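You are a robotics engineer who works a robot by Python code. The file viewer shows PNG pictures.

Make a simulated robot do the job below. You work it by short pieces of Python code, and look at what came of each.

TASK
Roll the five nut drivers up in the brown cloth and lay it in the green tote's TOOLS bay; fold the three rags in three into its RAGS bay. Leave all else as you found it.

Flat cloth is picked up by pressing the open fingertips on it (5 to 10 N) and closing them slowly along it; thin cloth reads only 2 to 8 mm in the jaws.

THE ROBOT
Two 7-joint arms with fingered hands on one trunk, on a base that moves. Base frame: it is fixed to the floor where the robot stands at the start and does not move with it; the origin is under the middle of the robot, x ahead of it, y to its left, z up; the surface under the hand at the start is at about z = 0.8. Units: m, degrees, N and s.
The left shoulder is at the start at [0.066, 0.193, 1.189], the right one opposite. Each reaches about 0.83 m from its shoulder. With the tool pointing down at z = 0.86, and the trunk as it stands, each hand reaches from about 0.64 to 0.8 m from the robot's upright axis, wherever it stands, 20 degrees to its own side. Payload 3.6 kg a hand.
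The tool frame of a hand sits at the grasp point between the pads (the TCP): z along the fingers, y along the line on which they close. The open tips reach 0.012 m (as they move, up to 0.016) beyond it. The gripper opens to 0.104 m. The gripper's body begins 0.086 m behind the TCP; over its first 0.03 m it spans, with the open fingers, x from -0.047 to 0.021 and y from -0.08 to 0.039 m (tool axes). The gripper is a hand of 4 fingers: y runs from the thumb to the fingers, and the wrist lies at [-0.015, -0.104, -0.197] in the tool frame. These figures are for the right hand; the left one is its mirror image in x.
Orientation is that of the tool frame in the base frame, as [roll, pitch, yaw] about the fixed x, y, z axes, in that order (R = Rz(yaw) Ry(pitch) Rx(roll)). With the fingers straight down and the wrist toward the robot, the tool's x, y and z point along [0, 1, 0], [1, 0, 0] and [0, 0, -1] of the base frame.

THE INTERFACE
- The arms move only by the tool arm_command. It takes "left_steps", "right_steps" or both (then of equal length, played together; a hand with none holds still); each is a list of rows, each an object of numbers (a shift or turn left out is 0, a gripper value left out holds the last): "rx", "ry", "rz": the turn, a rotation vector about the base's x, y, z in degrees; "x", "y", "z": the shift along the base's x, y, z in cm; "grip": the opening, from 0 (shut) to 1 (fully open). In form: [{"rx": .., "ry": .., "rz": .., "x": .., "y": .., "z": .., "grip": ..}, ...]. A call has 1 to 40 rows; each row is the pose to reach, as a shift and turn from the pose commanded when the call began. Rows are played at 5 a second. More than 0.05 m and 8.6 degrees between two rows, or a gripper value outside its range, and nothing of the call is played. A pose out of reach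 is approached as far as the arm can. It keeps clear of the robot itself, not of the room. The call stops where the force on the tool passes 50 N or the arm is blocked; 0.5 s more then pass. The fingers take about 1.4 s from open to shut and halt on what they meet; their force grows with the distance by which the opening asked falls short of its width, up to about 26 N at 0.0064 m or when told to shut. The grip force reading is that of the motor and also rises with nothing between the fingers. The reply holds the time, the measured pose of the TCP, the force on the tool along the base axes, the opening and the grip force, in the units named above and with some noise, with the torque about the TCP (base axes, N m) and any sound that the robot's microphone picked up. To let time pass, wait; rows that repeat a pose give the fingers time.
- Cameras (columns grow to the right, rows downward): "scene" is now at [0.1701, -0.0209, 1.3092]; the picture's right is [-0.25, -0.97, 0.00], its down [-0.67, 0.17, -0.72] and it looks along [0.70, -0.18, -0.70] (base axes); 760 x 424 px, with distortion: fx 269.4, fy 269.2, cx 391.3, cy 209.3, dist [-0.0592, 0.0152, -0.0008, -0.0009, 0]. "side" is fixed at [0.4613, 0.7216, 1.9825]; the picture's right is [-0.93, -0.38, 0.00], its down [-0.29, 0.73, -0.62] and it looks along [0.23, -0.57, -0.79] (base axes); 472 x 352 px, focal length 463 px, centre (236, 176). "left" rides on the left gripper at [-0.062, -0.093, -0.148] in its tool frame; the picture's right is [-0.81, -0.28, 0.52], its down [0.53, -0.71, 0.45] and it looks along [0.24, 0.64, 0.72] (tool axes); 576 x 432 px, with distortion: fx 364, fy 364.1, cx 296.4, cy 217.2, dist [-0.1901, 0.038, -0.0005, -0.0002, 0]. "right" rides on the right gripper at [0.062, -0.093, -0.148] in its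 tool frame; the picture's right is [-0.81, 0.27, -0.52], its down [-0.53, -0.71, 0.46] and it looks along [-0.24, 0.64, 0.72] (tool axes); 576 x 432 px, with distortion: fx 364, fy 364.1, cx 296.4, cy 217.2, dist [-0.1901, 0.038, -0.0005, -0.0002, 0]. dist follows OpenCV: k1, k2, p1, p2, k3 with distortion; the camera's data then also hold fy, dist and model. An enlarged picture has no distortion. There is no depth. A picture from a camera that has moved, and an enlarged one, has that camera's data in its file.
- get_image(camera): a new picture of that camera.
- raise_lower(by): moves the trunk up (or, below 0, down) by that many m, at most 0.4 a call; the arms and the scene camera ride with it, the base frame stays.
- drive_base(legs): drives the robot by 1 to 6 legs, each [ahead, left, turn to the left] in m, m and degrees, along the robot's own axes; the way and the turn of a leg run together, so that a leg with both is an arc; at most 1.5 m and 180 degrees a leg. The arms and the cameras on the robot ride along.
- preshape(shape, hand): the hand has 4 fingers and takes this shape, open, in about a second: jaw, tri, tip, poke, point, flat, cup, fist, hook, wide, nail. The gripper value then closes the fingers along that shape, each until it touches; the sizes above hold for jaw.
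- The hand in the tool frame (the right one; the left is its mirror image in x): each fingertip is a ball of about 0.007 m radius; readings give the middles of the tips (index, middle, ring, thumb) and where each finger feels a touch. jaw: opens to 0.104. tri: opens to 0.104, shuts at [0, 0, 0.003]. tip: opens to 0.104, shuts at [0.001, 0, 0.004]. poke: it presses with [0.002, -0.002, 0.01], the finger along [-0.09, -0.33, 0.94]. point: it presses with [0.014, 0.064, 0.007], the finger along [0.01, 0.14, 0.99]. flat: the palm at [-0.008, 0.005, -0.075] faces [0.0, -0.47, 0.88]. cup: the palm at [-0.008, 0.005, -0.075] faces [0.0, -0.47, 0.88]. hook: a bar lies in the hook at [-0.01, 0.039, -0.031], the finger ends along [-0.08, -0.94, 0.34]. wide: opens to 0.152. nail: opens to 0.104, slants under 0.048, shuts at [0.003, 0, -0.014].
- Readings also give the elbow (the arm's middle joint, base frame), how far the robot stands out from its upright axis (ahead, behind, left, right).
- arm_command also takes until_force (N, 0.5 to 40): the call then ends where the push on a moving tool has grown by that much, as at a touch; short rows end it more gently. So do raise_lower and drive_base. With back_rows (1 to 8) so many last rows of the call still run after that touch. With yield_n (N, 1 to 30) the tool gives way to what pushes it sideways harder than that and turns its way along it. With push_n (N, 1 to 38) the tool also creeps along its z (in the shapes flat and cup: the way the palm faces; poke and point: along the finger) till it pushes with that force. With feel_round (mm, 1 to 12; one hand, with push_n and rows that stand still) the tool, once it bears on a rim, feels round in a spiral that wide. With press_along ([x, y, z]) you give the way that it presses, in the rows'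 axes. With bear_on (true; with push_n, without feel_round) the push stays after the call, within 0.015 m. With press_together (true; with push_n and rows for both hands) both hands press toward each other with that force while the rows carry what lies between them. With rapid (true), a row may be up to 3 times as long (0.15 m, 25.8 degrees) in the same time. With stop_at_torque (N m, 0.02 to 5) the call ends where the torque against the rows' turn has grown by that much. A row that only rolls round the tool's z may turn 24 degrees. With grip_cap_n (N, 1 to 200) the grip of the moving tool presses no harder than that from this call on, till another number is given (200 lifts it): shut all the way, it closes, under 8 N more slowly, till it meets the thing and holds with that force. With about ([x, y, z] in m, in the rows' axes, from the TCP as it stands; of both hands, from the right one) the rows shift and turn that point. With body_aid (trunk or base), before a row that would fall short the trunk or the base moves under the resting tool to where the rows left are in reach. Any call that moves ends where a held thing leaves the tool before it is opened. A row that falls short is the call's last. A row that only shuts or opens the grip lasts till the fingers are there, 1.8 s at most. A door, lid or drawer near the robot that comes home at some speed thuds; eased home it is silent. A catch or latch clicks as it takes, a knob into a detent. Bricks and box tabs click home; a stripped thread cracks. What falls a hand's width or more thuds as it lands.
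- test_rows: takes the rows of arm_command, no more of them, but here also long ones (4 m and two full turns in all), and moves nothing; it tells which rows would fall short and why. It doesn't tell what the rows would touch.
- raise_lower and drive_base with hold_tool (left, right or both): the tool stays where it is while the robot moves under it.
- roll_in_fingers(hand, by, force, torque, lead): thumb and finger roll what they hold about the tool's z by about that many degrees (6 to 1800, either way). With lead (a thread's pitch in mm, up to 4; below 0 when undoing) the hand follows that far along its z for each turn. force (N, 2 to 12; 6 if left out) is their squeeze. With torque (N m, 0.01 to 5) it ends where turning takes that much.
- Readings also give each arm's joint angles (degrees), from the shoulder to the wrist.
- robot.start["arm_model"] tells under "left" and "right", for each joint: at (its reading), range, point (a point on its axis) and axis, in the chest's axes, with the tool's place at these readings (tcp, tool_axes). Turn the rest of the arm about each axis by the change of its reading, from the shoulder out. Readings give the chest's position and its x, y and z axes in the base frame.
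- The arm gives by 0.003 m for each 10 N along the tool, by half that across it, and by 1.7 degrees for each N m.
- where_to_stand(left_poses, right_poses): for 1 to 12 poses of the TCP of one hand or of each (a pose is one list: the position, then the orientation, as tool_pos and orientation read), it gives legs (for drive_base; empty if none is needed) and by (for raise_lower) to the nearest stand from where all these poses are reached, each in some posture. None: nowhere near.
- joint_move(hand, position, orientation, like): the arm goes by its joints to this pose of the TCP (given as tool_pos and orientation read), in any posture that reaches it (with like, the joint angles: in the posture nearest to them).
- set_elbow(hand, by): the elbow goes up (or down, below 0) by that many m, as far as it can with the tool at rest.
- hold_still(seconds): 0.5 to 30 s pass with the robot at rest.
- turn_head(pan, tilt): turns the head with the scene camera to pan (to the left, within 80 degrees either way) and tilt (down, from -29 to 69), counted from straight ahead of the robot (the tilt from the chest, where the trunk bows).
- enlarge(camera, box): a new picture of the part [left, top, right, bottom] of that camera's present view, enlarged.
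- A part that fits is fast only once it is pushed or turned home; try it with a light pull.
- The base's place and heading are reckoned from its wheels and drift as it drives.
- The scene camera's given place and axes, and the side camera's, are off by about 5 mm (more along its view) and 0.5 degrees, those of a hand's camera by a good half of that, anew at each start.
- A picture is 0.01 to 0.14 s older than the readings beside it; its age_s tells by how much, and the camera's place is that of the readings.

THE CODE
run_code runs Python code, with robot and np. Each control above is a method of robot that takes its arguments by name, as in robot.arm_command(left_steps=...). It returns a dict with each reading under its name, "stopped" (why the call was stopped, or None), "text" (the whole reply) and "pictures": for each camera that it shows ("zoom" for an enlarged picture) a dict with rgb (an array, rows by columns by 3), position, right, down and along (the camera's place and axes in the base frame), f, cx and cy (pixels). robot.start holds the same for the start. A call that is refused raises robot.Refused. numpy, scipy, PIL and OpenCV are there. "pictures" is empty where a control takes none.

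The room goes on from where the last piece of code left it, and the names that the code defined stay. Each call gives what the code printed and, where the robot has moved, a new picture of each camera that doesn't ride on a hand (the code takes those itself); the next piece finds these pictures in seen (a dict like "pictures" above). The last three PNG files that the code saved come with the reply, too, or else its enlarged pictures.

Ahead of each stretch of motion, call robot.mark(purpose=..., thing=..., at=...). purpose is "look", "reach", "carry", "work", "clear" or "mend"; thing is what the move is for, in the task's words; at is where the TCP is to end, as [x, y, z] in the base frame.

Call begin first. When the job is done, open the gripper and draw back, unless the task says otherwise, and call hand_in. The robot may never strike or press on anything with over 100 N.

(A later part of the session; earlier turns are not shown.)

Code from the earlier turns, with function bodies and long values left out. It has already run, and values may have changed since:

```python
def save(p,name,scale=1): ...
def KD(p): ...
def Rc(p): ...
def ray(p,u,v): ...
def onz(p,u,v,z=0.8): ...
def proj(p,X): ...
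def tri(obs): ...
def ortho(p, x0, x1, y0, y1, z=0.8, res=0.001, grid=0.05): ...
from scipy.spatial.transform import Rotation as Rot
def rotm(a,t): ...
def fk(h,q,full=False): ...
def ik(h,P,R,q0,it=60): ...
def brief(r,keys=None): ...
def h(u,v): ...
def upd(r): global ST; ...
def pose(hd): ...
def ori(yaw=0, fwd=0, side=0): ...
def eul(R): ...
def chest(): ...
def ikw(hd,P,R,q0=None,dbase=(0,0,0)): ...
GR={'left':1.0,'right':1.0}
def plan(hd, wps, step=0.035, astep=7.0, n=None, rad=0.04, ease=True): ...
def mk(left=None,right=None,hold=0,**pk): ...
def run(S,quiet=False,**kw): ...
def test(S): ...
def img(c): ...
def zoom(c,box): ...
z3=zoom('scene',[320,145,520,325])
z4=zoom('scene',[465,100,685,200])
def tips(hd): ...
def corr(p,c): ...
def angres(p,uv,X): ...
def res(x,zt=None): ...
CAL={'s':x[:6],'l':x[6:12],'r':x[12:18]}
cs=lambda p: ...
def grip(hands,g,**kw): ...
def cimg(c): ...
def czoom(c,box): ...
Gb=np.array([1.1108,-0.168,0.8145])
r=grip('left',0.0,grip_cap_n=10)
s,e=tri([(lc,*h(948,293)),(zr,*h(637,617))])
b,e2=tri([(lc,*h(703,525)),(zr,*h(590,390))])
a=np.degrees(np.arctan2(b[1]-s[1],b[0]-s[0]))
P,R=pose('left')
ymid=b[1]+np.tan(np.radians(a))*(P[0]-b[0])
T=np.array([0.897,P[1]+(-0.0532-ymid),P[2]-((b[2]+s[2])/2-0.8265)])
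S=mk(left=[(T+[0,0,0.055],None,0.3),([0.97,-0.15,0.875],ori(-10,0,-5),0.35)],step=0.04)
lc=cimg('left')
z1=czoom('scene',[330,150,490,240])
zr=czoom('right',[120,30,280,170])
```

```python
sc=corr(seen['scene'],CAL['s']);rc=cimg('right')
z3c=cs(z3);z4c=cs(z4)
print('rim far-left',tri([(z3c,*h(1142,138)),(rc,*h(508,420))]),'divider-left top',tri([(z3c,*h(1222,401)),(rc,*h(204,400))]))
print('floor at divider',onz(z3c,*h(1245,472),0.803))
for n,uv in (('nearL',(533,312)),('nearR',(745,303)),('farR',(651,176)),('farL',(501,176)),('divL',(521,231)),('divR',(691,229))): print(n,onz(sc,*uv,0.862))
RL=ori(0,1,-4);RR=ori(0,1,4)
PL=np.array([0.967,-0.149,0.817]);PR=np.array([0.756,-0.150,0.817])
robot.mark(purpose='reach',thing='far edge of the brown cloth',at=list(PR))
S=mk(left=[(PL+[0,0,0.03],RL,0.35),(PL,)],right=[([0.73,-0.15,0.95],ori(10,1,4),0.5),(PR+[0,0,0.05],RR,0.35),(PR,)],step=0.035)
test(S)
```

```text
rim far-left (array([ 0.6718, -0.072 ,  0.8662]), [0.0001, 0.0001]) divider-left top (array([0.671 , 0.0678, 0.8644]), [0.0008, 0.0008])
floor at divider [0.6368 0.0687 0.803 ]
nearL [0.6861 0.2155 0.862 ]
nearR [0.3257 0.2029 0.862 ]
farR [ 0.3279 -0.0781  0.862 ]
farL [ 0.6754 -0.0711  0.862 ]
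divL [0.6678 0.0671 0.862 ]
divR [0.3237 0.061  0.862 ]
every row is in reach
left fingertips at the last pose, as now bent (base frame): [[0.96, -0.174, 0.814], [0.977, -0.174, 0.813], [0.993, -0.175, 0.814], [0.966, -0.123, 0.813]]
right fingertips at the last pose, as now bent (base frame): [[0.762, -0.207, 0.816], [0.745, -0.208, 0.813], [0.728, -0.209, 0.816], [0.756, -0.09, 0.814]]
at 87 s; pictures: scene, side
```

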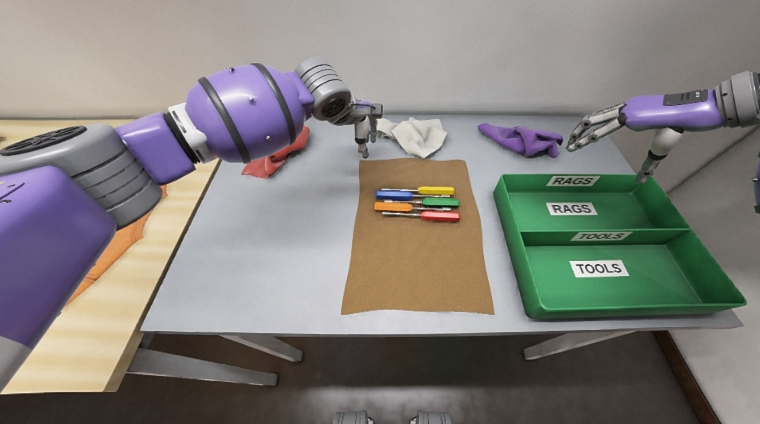

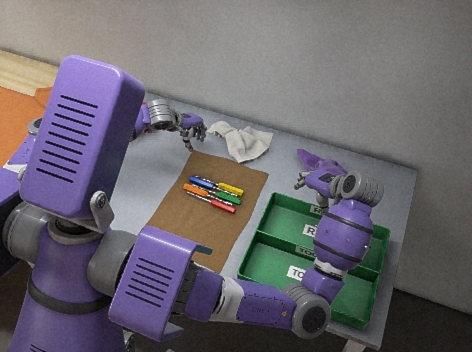

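```python
PL=np.array([0.967,-0.149,0.816]);PR=np.array([0.756,-0.150,0.816])
S=mk(left=[(PL+[0,0,0.03],RL,0.35),(PL,)],right=[([0.73,-0.15,0.95],ori(10,1,4),0.5),(PR+[0,0,0.05],RR,0.35),(PR,)],step=0.035)
run(S)
def pinch(hands,push=7,n=8,pre=4,**kw):
    if isinstance(hands,str):hands=[hands]
    S={k+'_steps':[{'grip':GR[k]} for i in range(pre)]+[{'grip':GR[k]*(1-(i+1)/n)} for i in range(n)]+[{'grip':0.0}]*2 for k in hands}
    return run(S,push_n=push,grip_cap_n=200,**kw)
robot.mark(purpose='work',thing='pinch the far edge of the brown cloth',at=list(PR))
r=pinch(['left','right'])
print(r['left_fingertips'],r['right_fingertips'])
save(cimg('left'),'a.png',2);save(cimg('right'),'b.png',2)
```

```text
time_s=89.5; stopped=None; left_tool_pos=[0.9664, -0.1492, 0.8159]; left_orientation=[179.0, 4.0, -0.2]; left_wrist_force=[0.0, 0.0, 0.1]; left_gripper_width=0.0355; left_grip_force=0.1; left_joint angles=[90.6, 22.9, -82.0, 74.4, 36.2, -56.9, 63.4]; left_elbow=[1.197, 0.159, 1.063]; right_tool_pos=[0.7563, -0.1499, 0.8158]; right_orientation=[179.0, -4.4, 0.0]; right_wrist_force=[-0.1, 0.3, 0.3]; right_gripper_width=0.0343; right_grip_force=0.0; right_joint angles=[60.3, 15.4, -21.9, 79.7, 16.3, -69.5, 21.4]; right_elbow=[0.643, 0.229, 0.952]; robot x, y, heading=[0.9076, 0.4901, -89.2]; chest position=[0.9047, 0.4435, 1.198]
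  >> ["left joints allow a turn about the tool's z of: [40.0, -70.0]", "right joints allow a turn about the tool's z of: [90.0, -80.0]"]
time_s=92.2; stopped=stopped in row 9 (right hand): the held thing left the tool; the commanded pose is now the measured one; left_tool_pos=[0.9654, -0.1505, 0.8116]; left_orientation=[178.7, 4.0, -0.3]; left_wrist_force=[-0.1, -0.4, 0.4]; left_gripper_width=0.0118; left_grip_force=18.2; left_joint angles=[90.2, 22.5, -81.8, 73.6, 35.5, -56.2, 63.5]; left_elbow=[1.194, 0.16, 1.06]; right_tool_pos=[0.7565, -0.1509, 0.8108]; right_orientation=[178.6, -4.3, 0.1]; right_wrist_force=[0.1, -0.3, 1.0]; right_gripper_width=0.012; right_grip_force=23.0; right_joint angles=[60.0, 15.3, -22.0, 79.1, 15.9, -68.2, 21.4]; right_elbow=[0.644, 0.231, 0.951]; robot x, y, heading=[0.9076, 0.4901, -89.2]; chest position=[0.9047, 0.4436, 1.1978]
  >> ["left joints allow a turn about the tool's z of: [40.0, -70.0]", "right joints allow a turn about the tool's z of: [90.0, -80.0]", 'stopped in row 9 (right hand): the held thing left the tool; the commanded pose is now the measured one']
[[-0.0045, 0.01, 0.0025], [0.0117, 0.0098, 0.0016], [0.0272, 0.0116, 0.0003], [-0.0002, 0.0012, -0.0018]] [[0.0061, 0.0078, 0.0021], [-0.0108, 0.0114, 0.0015], [-0.0275, 0.0096, 0.0006], [0.0007, 0.0, -0.0009]]
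at 93 s; pictures: scene, side, a.png, b.png
```

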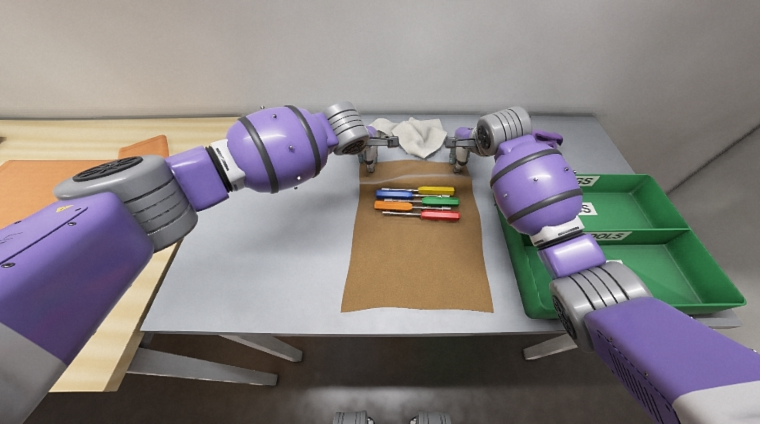

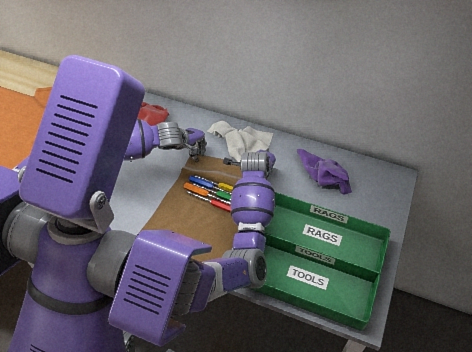

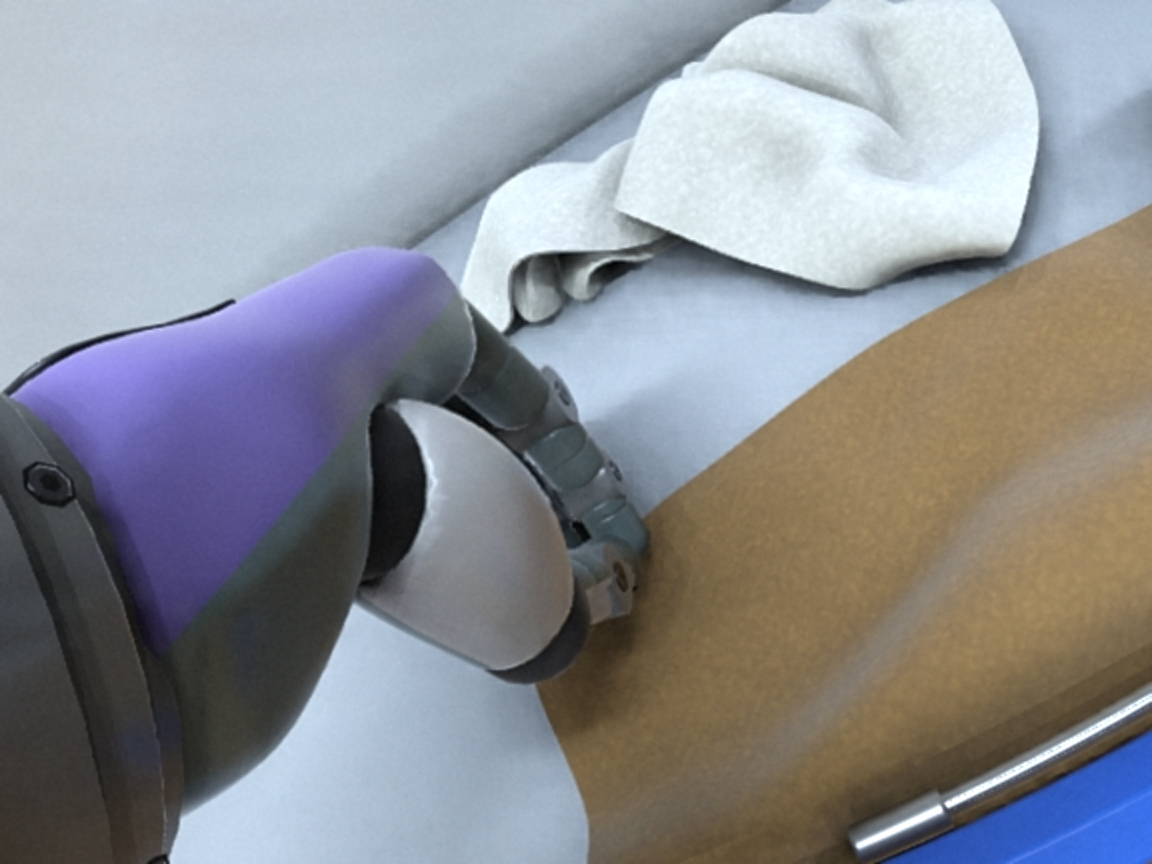

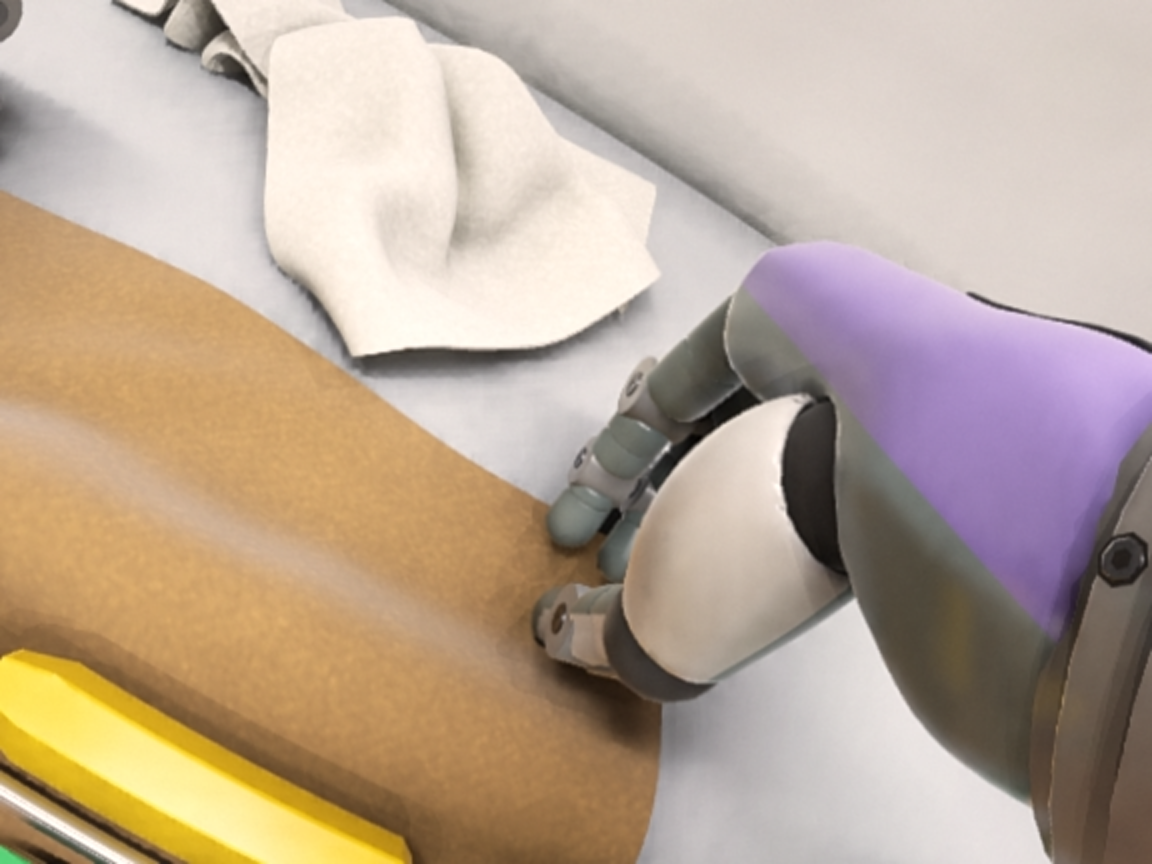

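```python
r=robot.get_image(camera='left');print(r['text'])
zl=czoom('left',[220,200,400,350]);save(zl,'a.png',2)
zr=czoom('right',[200,200,380,350]);save(zr,'b.png',2)
z1=czoom('scene',[340,135,490,225]);save(z1,'c.png',2)
```

```text
taken
at 93 s; pictures: a.png, b.png, c.png
```

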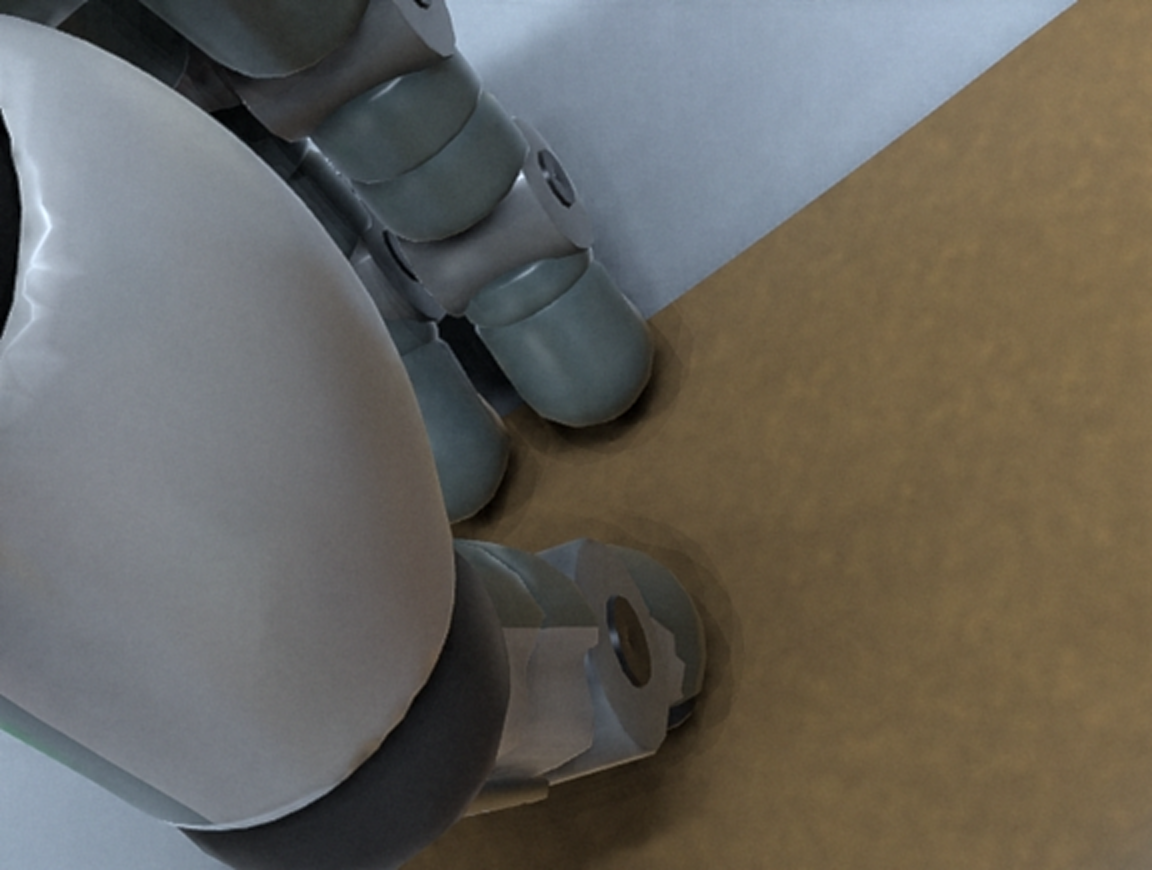

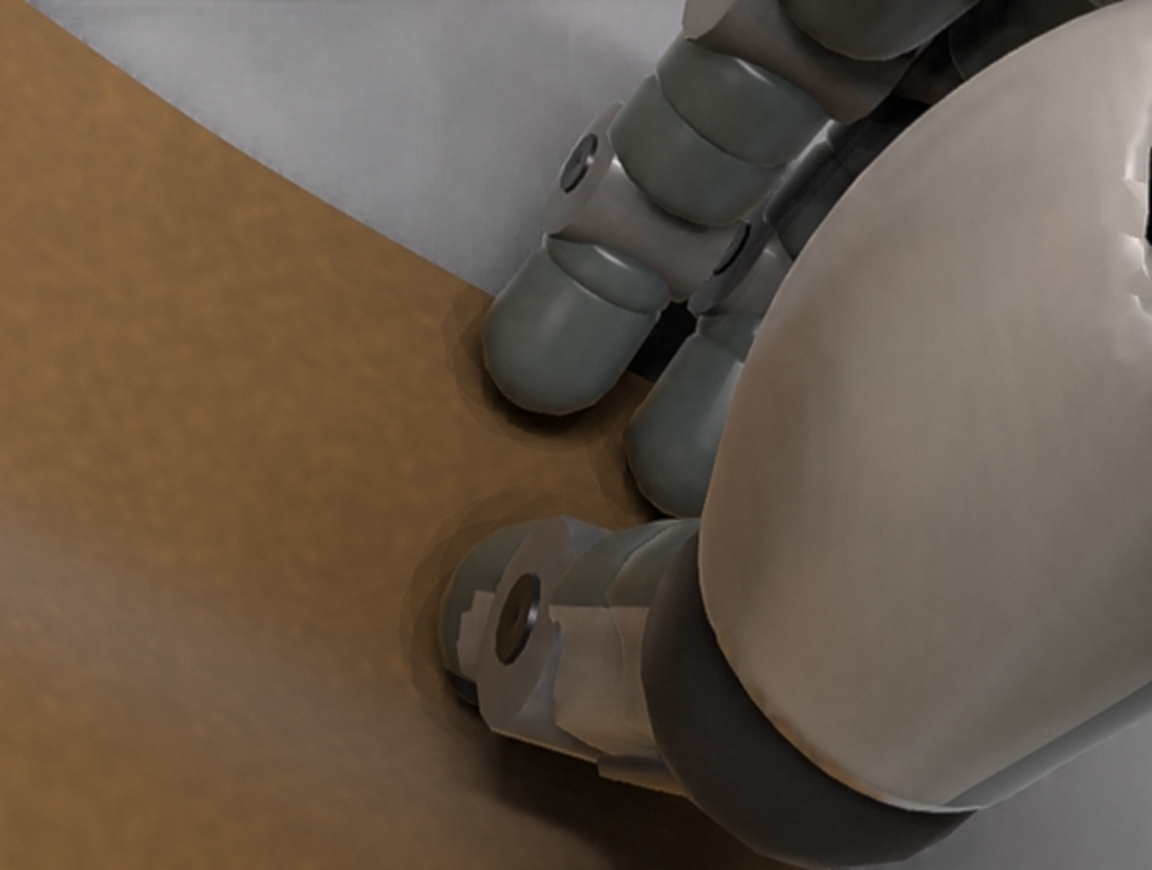

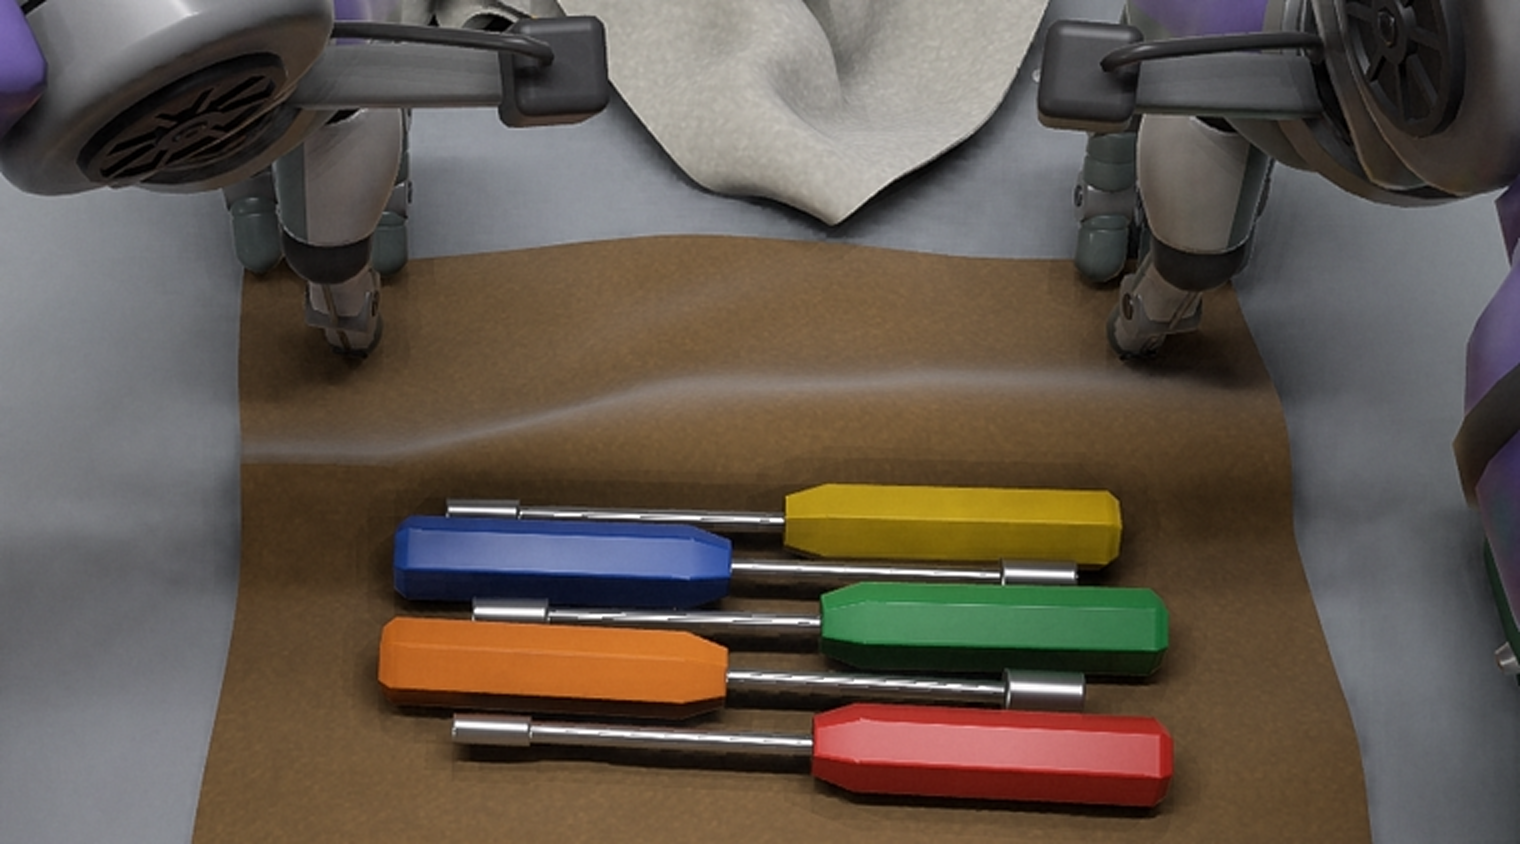

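```python
for n,uv,z in (('edgeL',(400,258),0.802),('edgeR',(1070,259),0.802),('cornerL',(243,268),0.802),('cornerR',(1228,270),0.802),('ridgeL',(330,452),0.812),('ridgeR',(1180,385),0.812),('yel',(1115,527),0.8115),('red',(1168,765),0.8115)): print(n,onz(z1,*h(*uv),z))
GR['left']=GR['right']=0.13
RL=ori(0,-2,-4);RR=ori(0,-2,4)
PL=np.array([0.970,-0.114,0.8165]);PR=np.array([0.754,-0.116,0.8165])
robot.mark(purpose='mend',thing='pinch the far edge of the brown cloth anew',at=list(PR))
pl,_=pose('left');pr,_=pose('right')
S=mk(left=[(pl+[0,0,0.028],None,0.2),(PL+[0,0,0.024],RL,0.82),(PL,)],right=[(pr+[0,0,0.028],None,0.2),(PR+[0,0,0.024],RR,0.82),(PR,)],step=0.015,rad=0.012)
r=run(S);print(tips('left'),tips('right'))
save(czoom('left',[160,130,480,432]),'a.png',2);save(czoom('right',[100,130,420,432]),'b.png',2)
```

```text
edgeL [ 0.9534 -0.1692  0.802 ]
edgeR [ 0.7687 -0.1709  0.802 ]
cornerL [ 0.9964 -0.1649  0.802 ]
cornerR [ 0.7258 -0.1671  0.802 ]
ridgeL [ 0.9671 -0.0902  0.812 ]
ridgeR [ 0.7479 -0.1155  0.812 ]
yel [ 0.7703 -0.0684  0.8115]
red [0.7664 0.0026 0.8115]
time_s=94.7; stopped=None; left_tool_pos=[0.9701, -0.1141, 0.8162]; left_orientation=[-178.2, 4.1, 0.0]; left_wrist_force=[0.3, 0.2, 0.2]; left_gripper_width=0.0874; left_grip_force=0.0; left_joint angles=[89.6, 26.9, -81.9, 83.1, 37.0, -61.7, 65.8]; left_elbow=[1.217, 0.169, 1.062]; right_tool_pos=[0.7541, -0.1158, 0.8158]; right_orientation=[-177.7, -4.2, -0.3]; right_wrist_force=[-0.2, 0.4, 0.2]; right_gripper_width=0.085; right_grip_force=0.0; right_joint angles=[56.6, 17.0, -21.2, 87.2, 17.2, -76.0, 22.6]; right_elbow=[0.634, 0.246, 0.943]; robot x, y, heading=[0.9076, 0.4901, -89.2]; chest position=[0.9047, 0.4437, 1.1981]
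  >> ["left joints allow a turn about the tool's z of: [90.0, -90.0]", "right joints allow a turn about the tool's z of: [100.0, -90.0]"]
[[ 0.9637 -0.164   0.8109]
 [ 0.9804 -0.163   0.8102]
 [ 0.9981 -0.1645  0.8113]
 [ 0.9696 -0.0636  0.815 ]] [[ 0.7598 -0.1658  0.8097]
 [ 0.7441 -0.1645  0.8096]
 [ 0.7266 -0.1657  0.8126]
 [ 0.753  -0.0661  0.8147]]
at 95 s; pictures: scene, side, a.png, b.png
```

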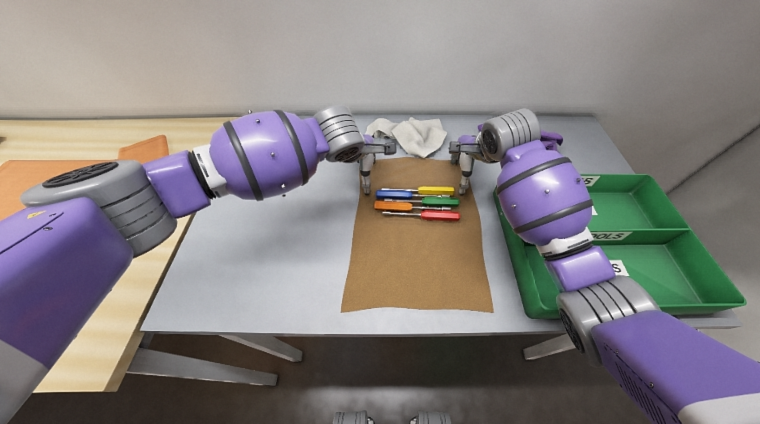

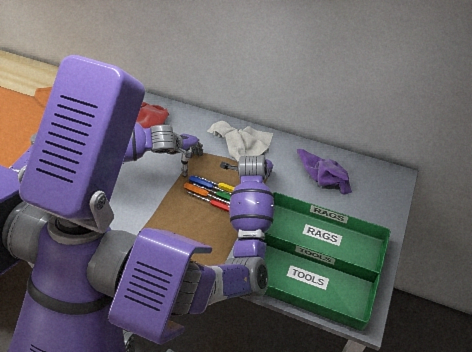

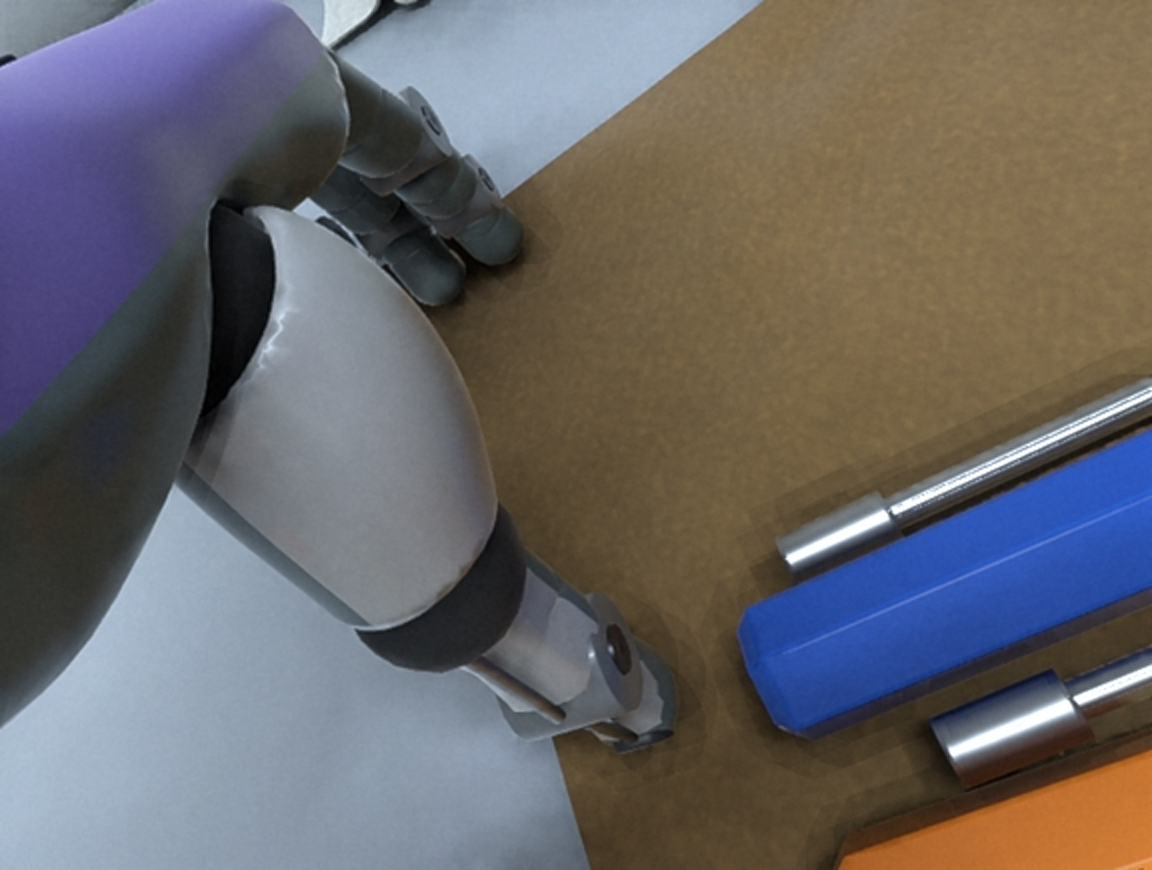

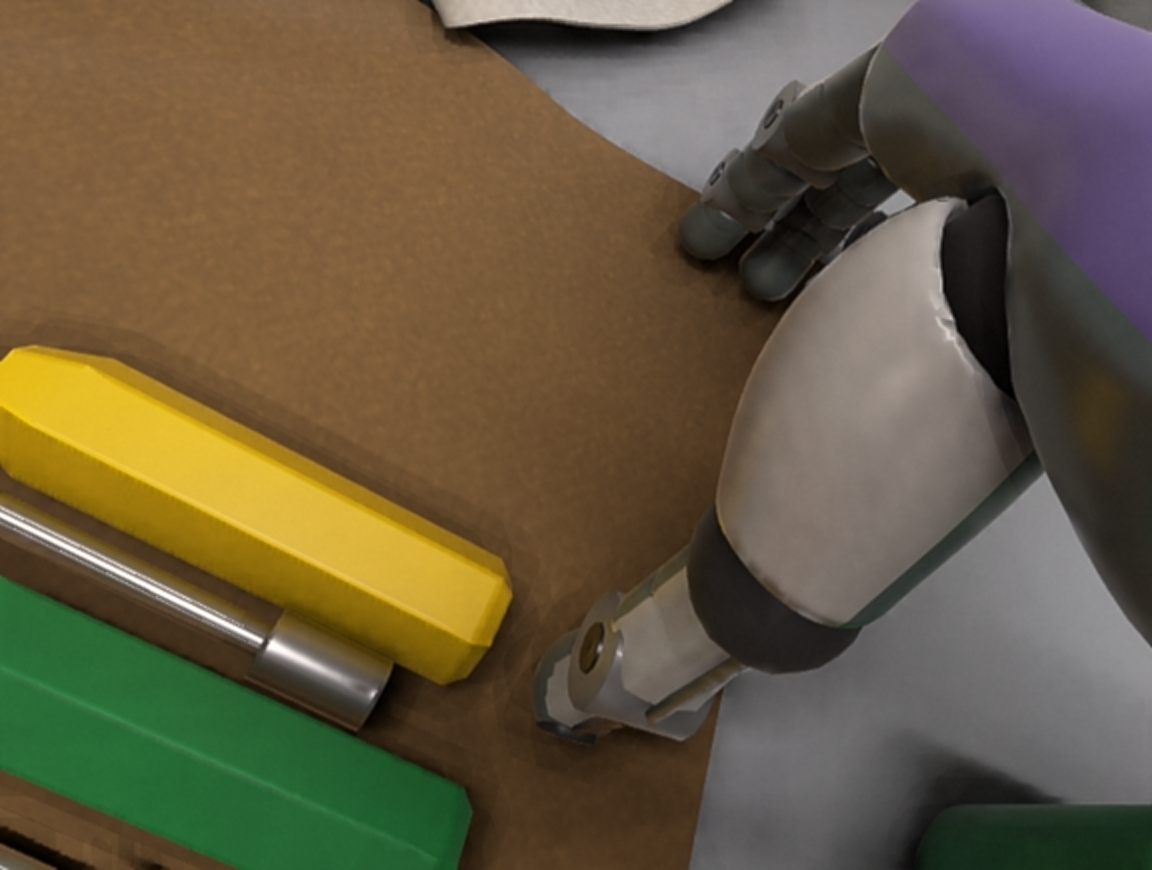

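```python
zl=czoom('left',[160,130,480,432]);zr=czoom('right',[100,130,420,432])
print(onz(zl,*h(505,197),0.802),onz(zr,*h(700,190),0.802))
PL=np.array([0.970,-0.1255,0.8155]);PR=np.array([0.754,-0.1265,0.8155])
run(mk(left=[(PL,)],right=[(PR,)],step=0.01,rad=0),quiet=True)
robot.mark(purpose='work',thing='pinch the far edge of the brown cloth',at=list(PR))
rows=[{'grip':0.82}]*4+[{'grip':0.82-0.07*(i+1),'y':-0.1*(i+1)} for i in range(6)]
r=run({'left_steps':rows,'right_steps':rows},push_n=4)
print(tips('left'),tips('right'))
save(czoom('left',[160,130,480,432]),'a.png',2);save(czoom('right',[100,130,420,432]),'b.png',2);save(czoom('scene',[340,135,490,225]),'c.png',2)
```

```text
[ 0.9589 -0.1781  0.802 ] [ 0.7629 -0.1806  0.802 ]
time_s=98.8; stopped=stopped in row 8 (left hand): the held thing left the tool; the commanded pose is now the measured one; left_tool_pos=[0.9694, -0.1298, 0.815]; left_orientation=[-178.4, 4.0, -0.1]; left_wrist_force=[0.2, 0.8, 3.2]; left_gripper_width=0.0542; left_grip_force=0.1; left_joint angles=[90.0, 24.8, -81.4, 78.3, 38.0, -59.8, 63.3]; left_elbow=[1.207, 0.164, 1.062]; right_tool_pos=[0.7535, -0.131, 0.8148]; right_orientation=[-178.3, -4.1, -0.2]; right_wrist_force=[0.2, -0.3, 1.6]; right_gripper_width=0.0542; right_grip_force=0.0; right_joint angles=[58.8, 16.1, -21.4, 83.0, 17.1, -73.8, 21.6]; right_elbow=[0.639, 0.2361, 0.948]; robot x, y, heading=[0.9076, 0.4901, -89.2]; chest position=[0.9047, 0.4439, 1.1981]
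  >> ["left joints allow a turn about the tool's z of: [80.0, -80.0]", "right joints allow a turn about the tool's z of: [90.0, -80.0]", 'stopped in row 8 (left hand): the held thing left the tool; the commanded pose is now the measured one']
[[ 0.9628 -0.1649  0.8111]
 [ 0.98   -0.1641  0.8091]
 [ 0.9972 -0.1646  0.8111]
 [ 0.9695 -0.0934  0.8134]] [[ 0.7598 -0.166   0.8102]
 [ 0.7433 -0.1641  0.8095]
 [ 0.7268 -0.1671  0.8121]
 [ 0.7529 -0.0956  0.8129]]
at 99 s; pictures: scene, side, a.png, b.png, c.png
```

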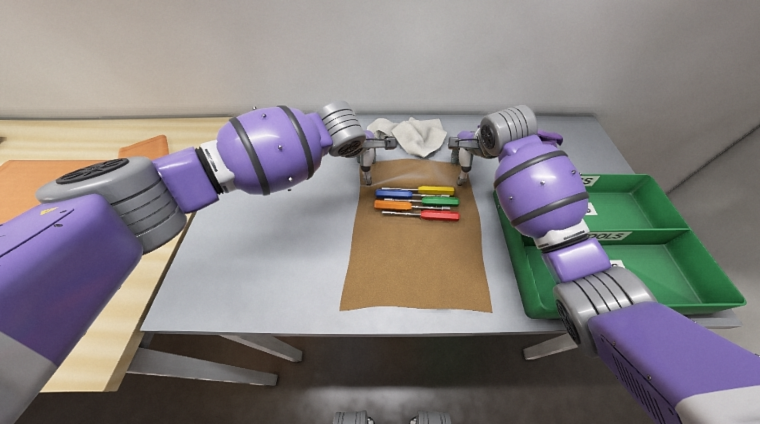

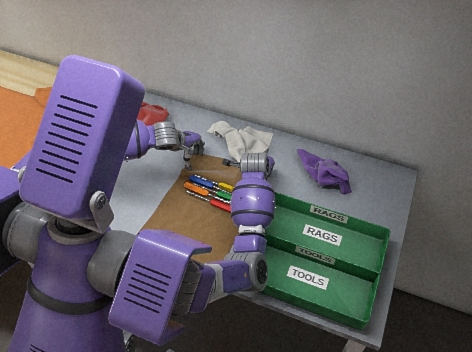

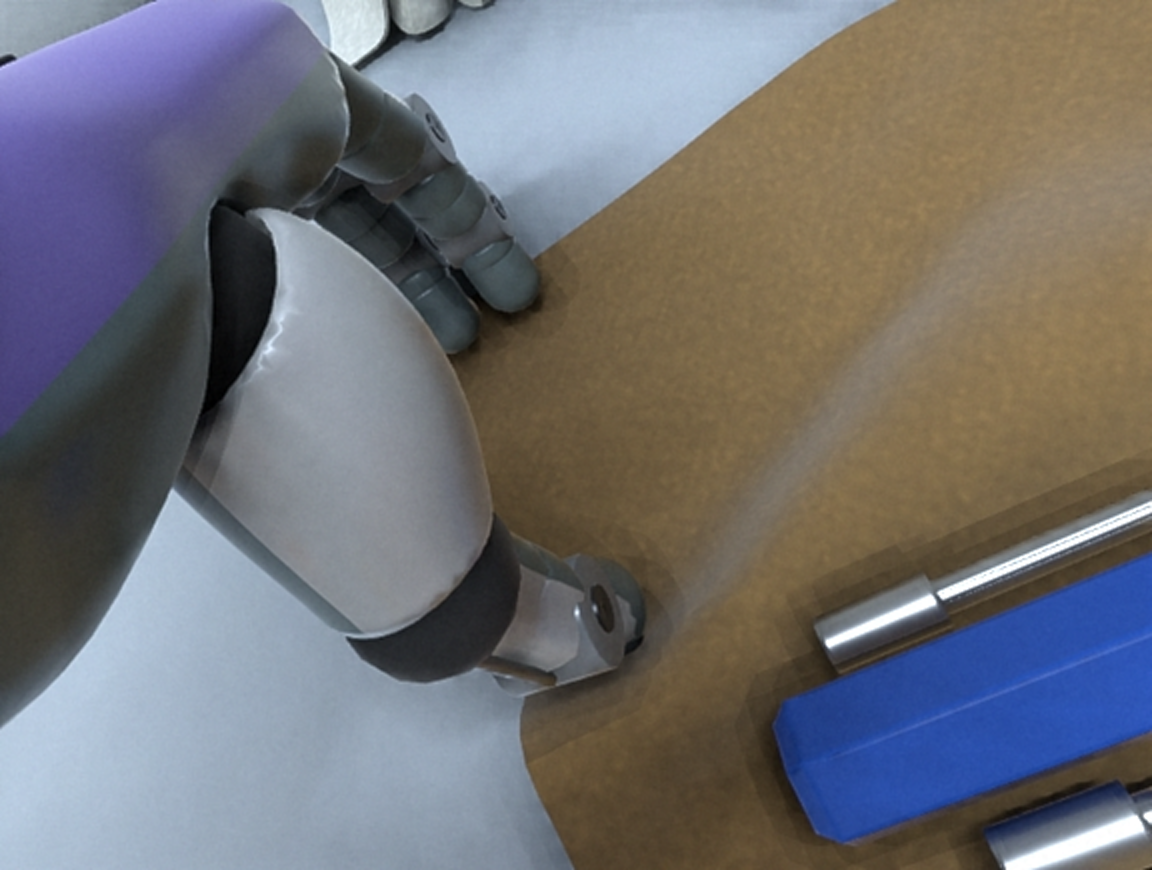

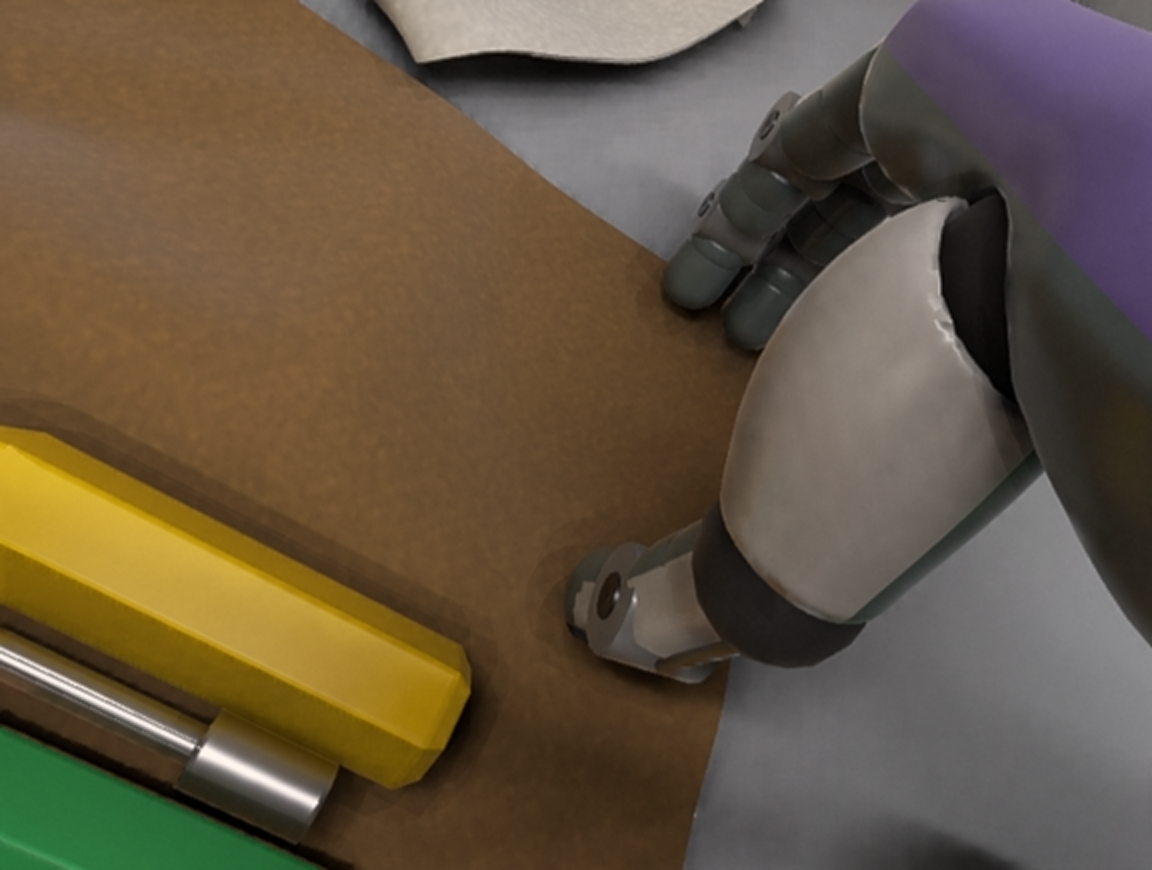

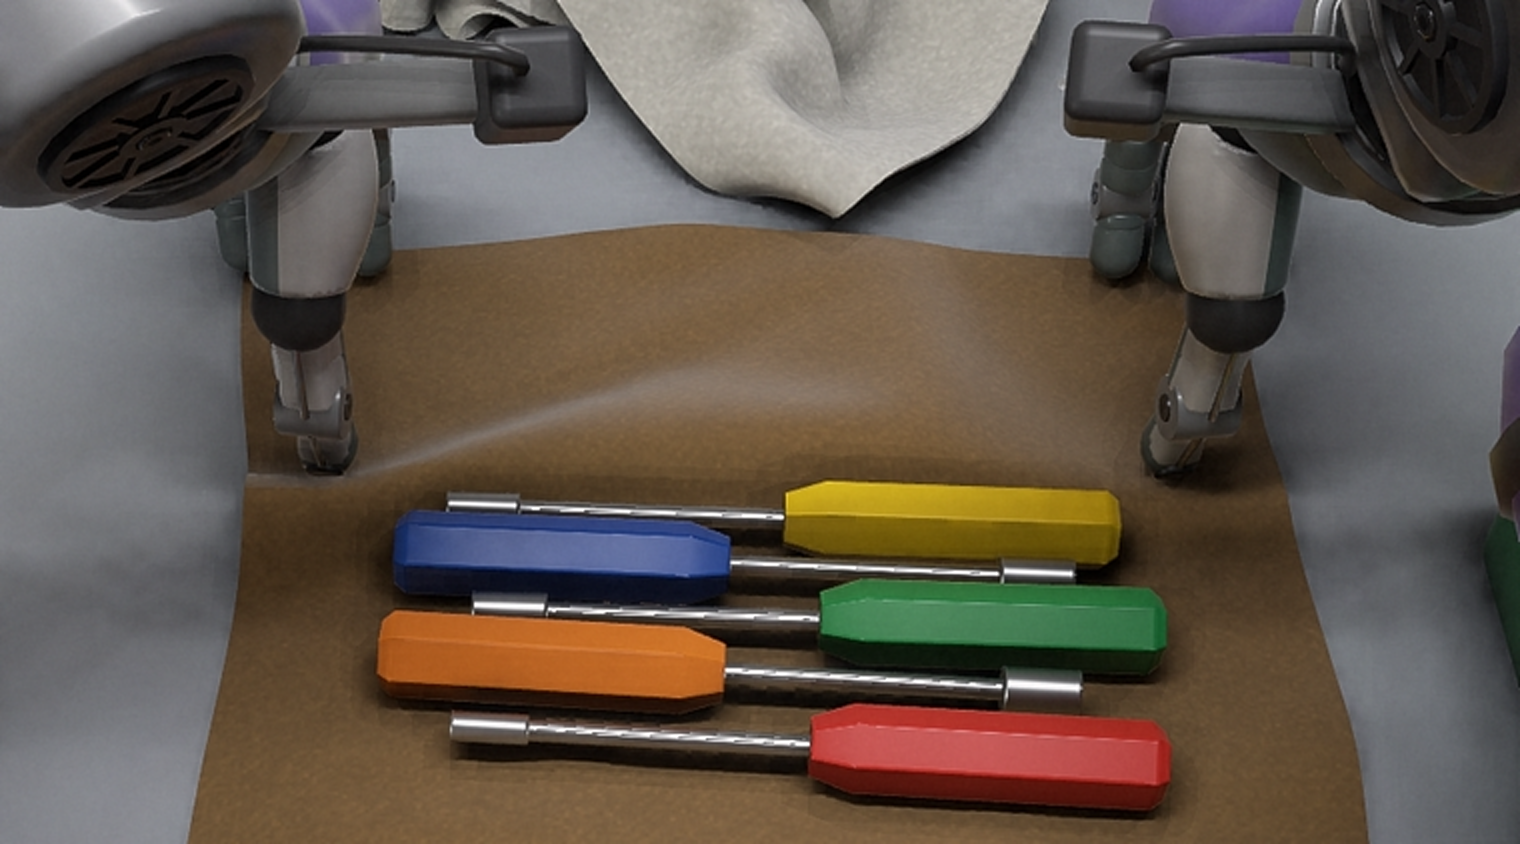

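```python
def tcp_for(hd,Fw,R,g,which='finger'):
    w=g*0.104/2+0.007
    f=np.array([0.011 if hd=='left' else -0.011,w,0.004]) if which=='finger' else np.array([0,-w,0.003])
    return np.array(Fw)-R@f
def absrows(hd,L):
    P,R=pose(hd);o=[]
    for p,r,g in L:
        d=(np.array(p)-P)*100;rv=Rot.from_matrix(r@R.T).as_rotvec(degrees=True)
        o.append(dict(x=float(d[0]),y=float(d[1]),z=float(d[2]),rx=float(rv[0]),ry=float(rv[1]),rz=float(rv[2]),grip=float(g)))
    return o
seq=[(-7,0.54,-0.164),(-12,0.54,-0.163),(-16,0.58,-0.160),(-18,0.65,-0.156),(-18,0.72,-0.152),(-18,0.79,-0.148),(-15,0.82,-0.146),(-10,0.82,-0.146),(-5,0.82,-0.146),(-2,0.82,-0.146)]
S={}
for hd,x,sd,z in (('left',0.980,-4,0.8093),('right',0.7433,4,0.8097)):
    S[hd+'_steps']=absrows(hd,[(tcp_for(hd,[x,y,z],ori(0,f,sd),g),ori(0,f,sd),g) for f,g,y in seq])
r=run(S,push_n=3)
print(tips('left'),tips('right'))
save(czoom('left',[160,130,480,432]),'a.png',2);save(czoom('right',[100,130,420,432]),'b.png',2);save(czoom('scene',[340,135,490,225]),'c.png',2)
```

```text
time_s=101.3; stopped=None; left_tool_pos=[0.9705, -0.0982, 0.8192]; left_orientation=[-178.0, 3.8, 0.3]; left_wrist_force=[0.0, 0.2, 0.3]; left_gripper_width=0.0842; left_grip_force=0.1; left_joint angles=[88.3, 28.5, -80.7, 87.9, 35.2, -64.8, 67.6]; left_elbow=[1.2249, 0.174, 1.0579]; right_tool_pos=[0.754, -0.0973, 0.8182]; right_orientation=[-177.8, -3.9, 0.0]; right_wrist_force=[-0.1, 0.1, 0.1]; right_gripper_width=0.0852; right_grip_force=0.0; right_joint angles=[53.7, 18.0, -20.7, 92.7, 16.8, -78.2, 23.3]; right_elbow=[0.628, 0.259, 0.935]; robot x, y, heading=[0.9076, 0.4901, -89.2]; chest position=[0.9048, 0.4436, 1.1981]
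  >> ["left joints allow a turn about the tool's z of: [100.0, -90.0]", "right joints allow a turn about the tool's z of: [110.0, -100.0]"]
[[ 0.965  -0.1478  0.8134]
 [ 0.9811 -0.1478  0.8128]
 [ 0.9984 -0.1478  0.8155]
 [ 0.9705 -0.0467  0.8185]] [[ 0.7604 -0.1468  0.8129]
 [ 0.7434 -0.1468  0.8116]
 [ 0.727  -0.1466  0.814 ]
 [ 0.7541 -0.0472  0.817 ]]
at 101 s; pictures: scene, side, a.png, b.png, c.png
```

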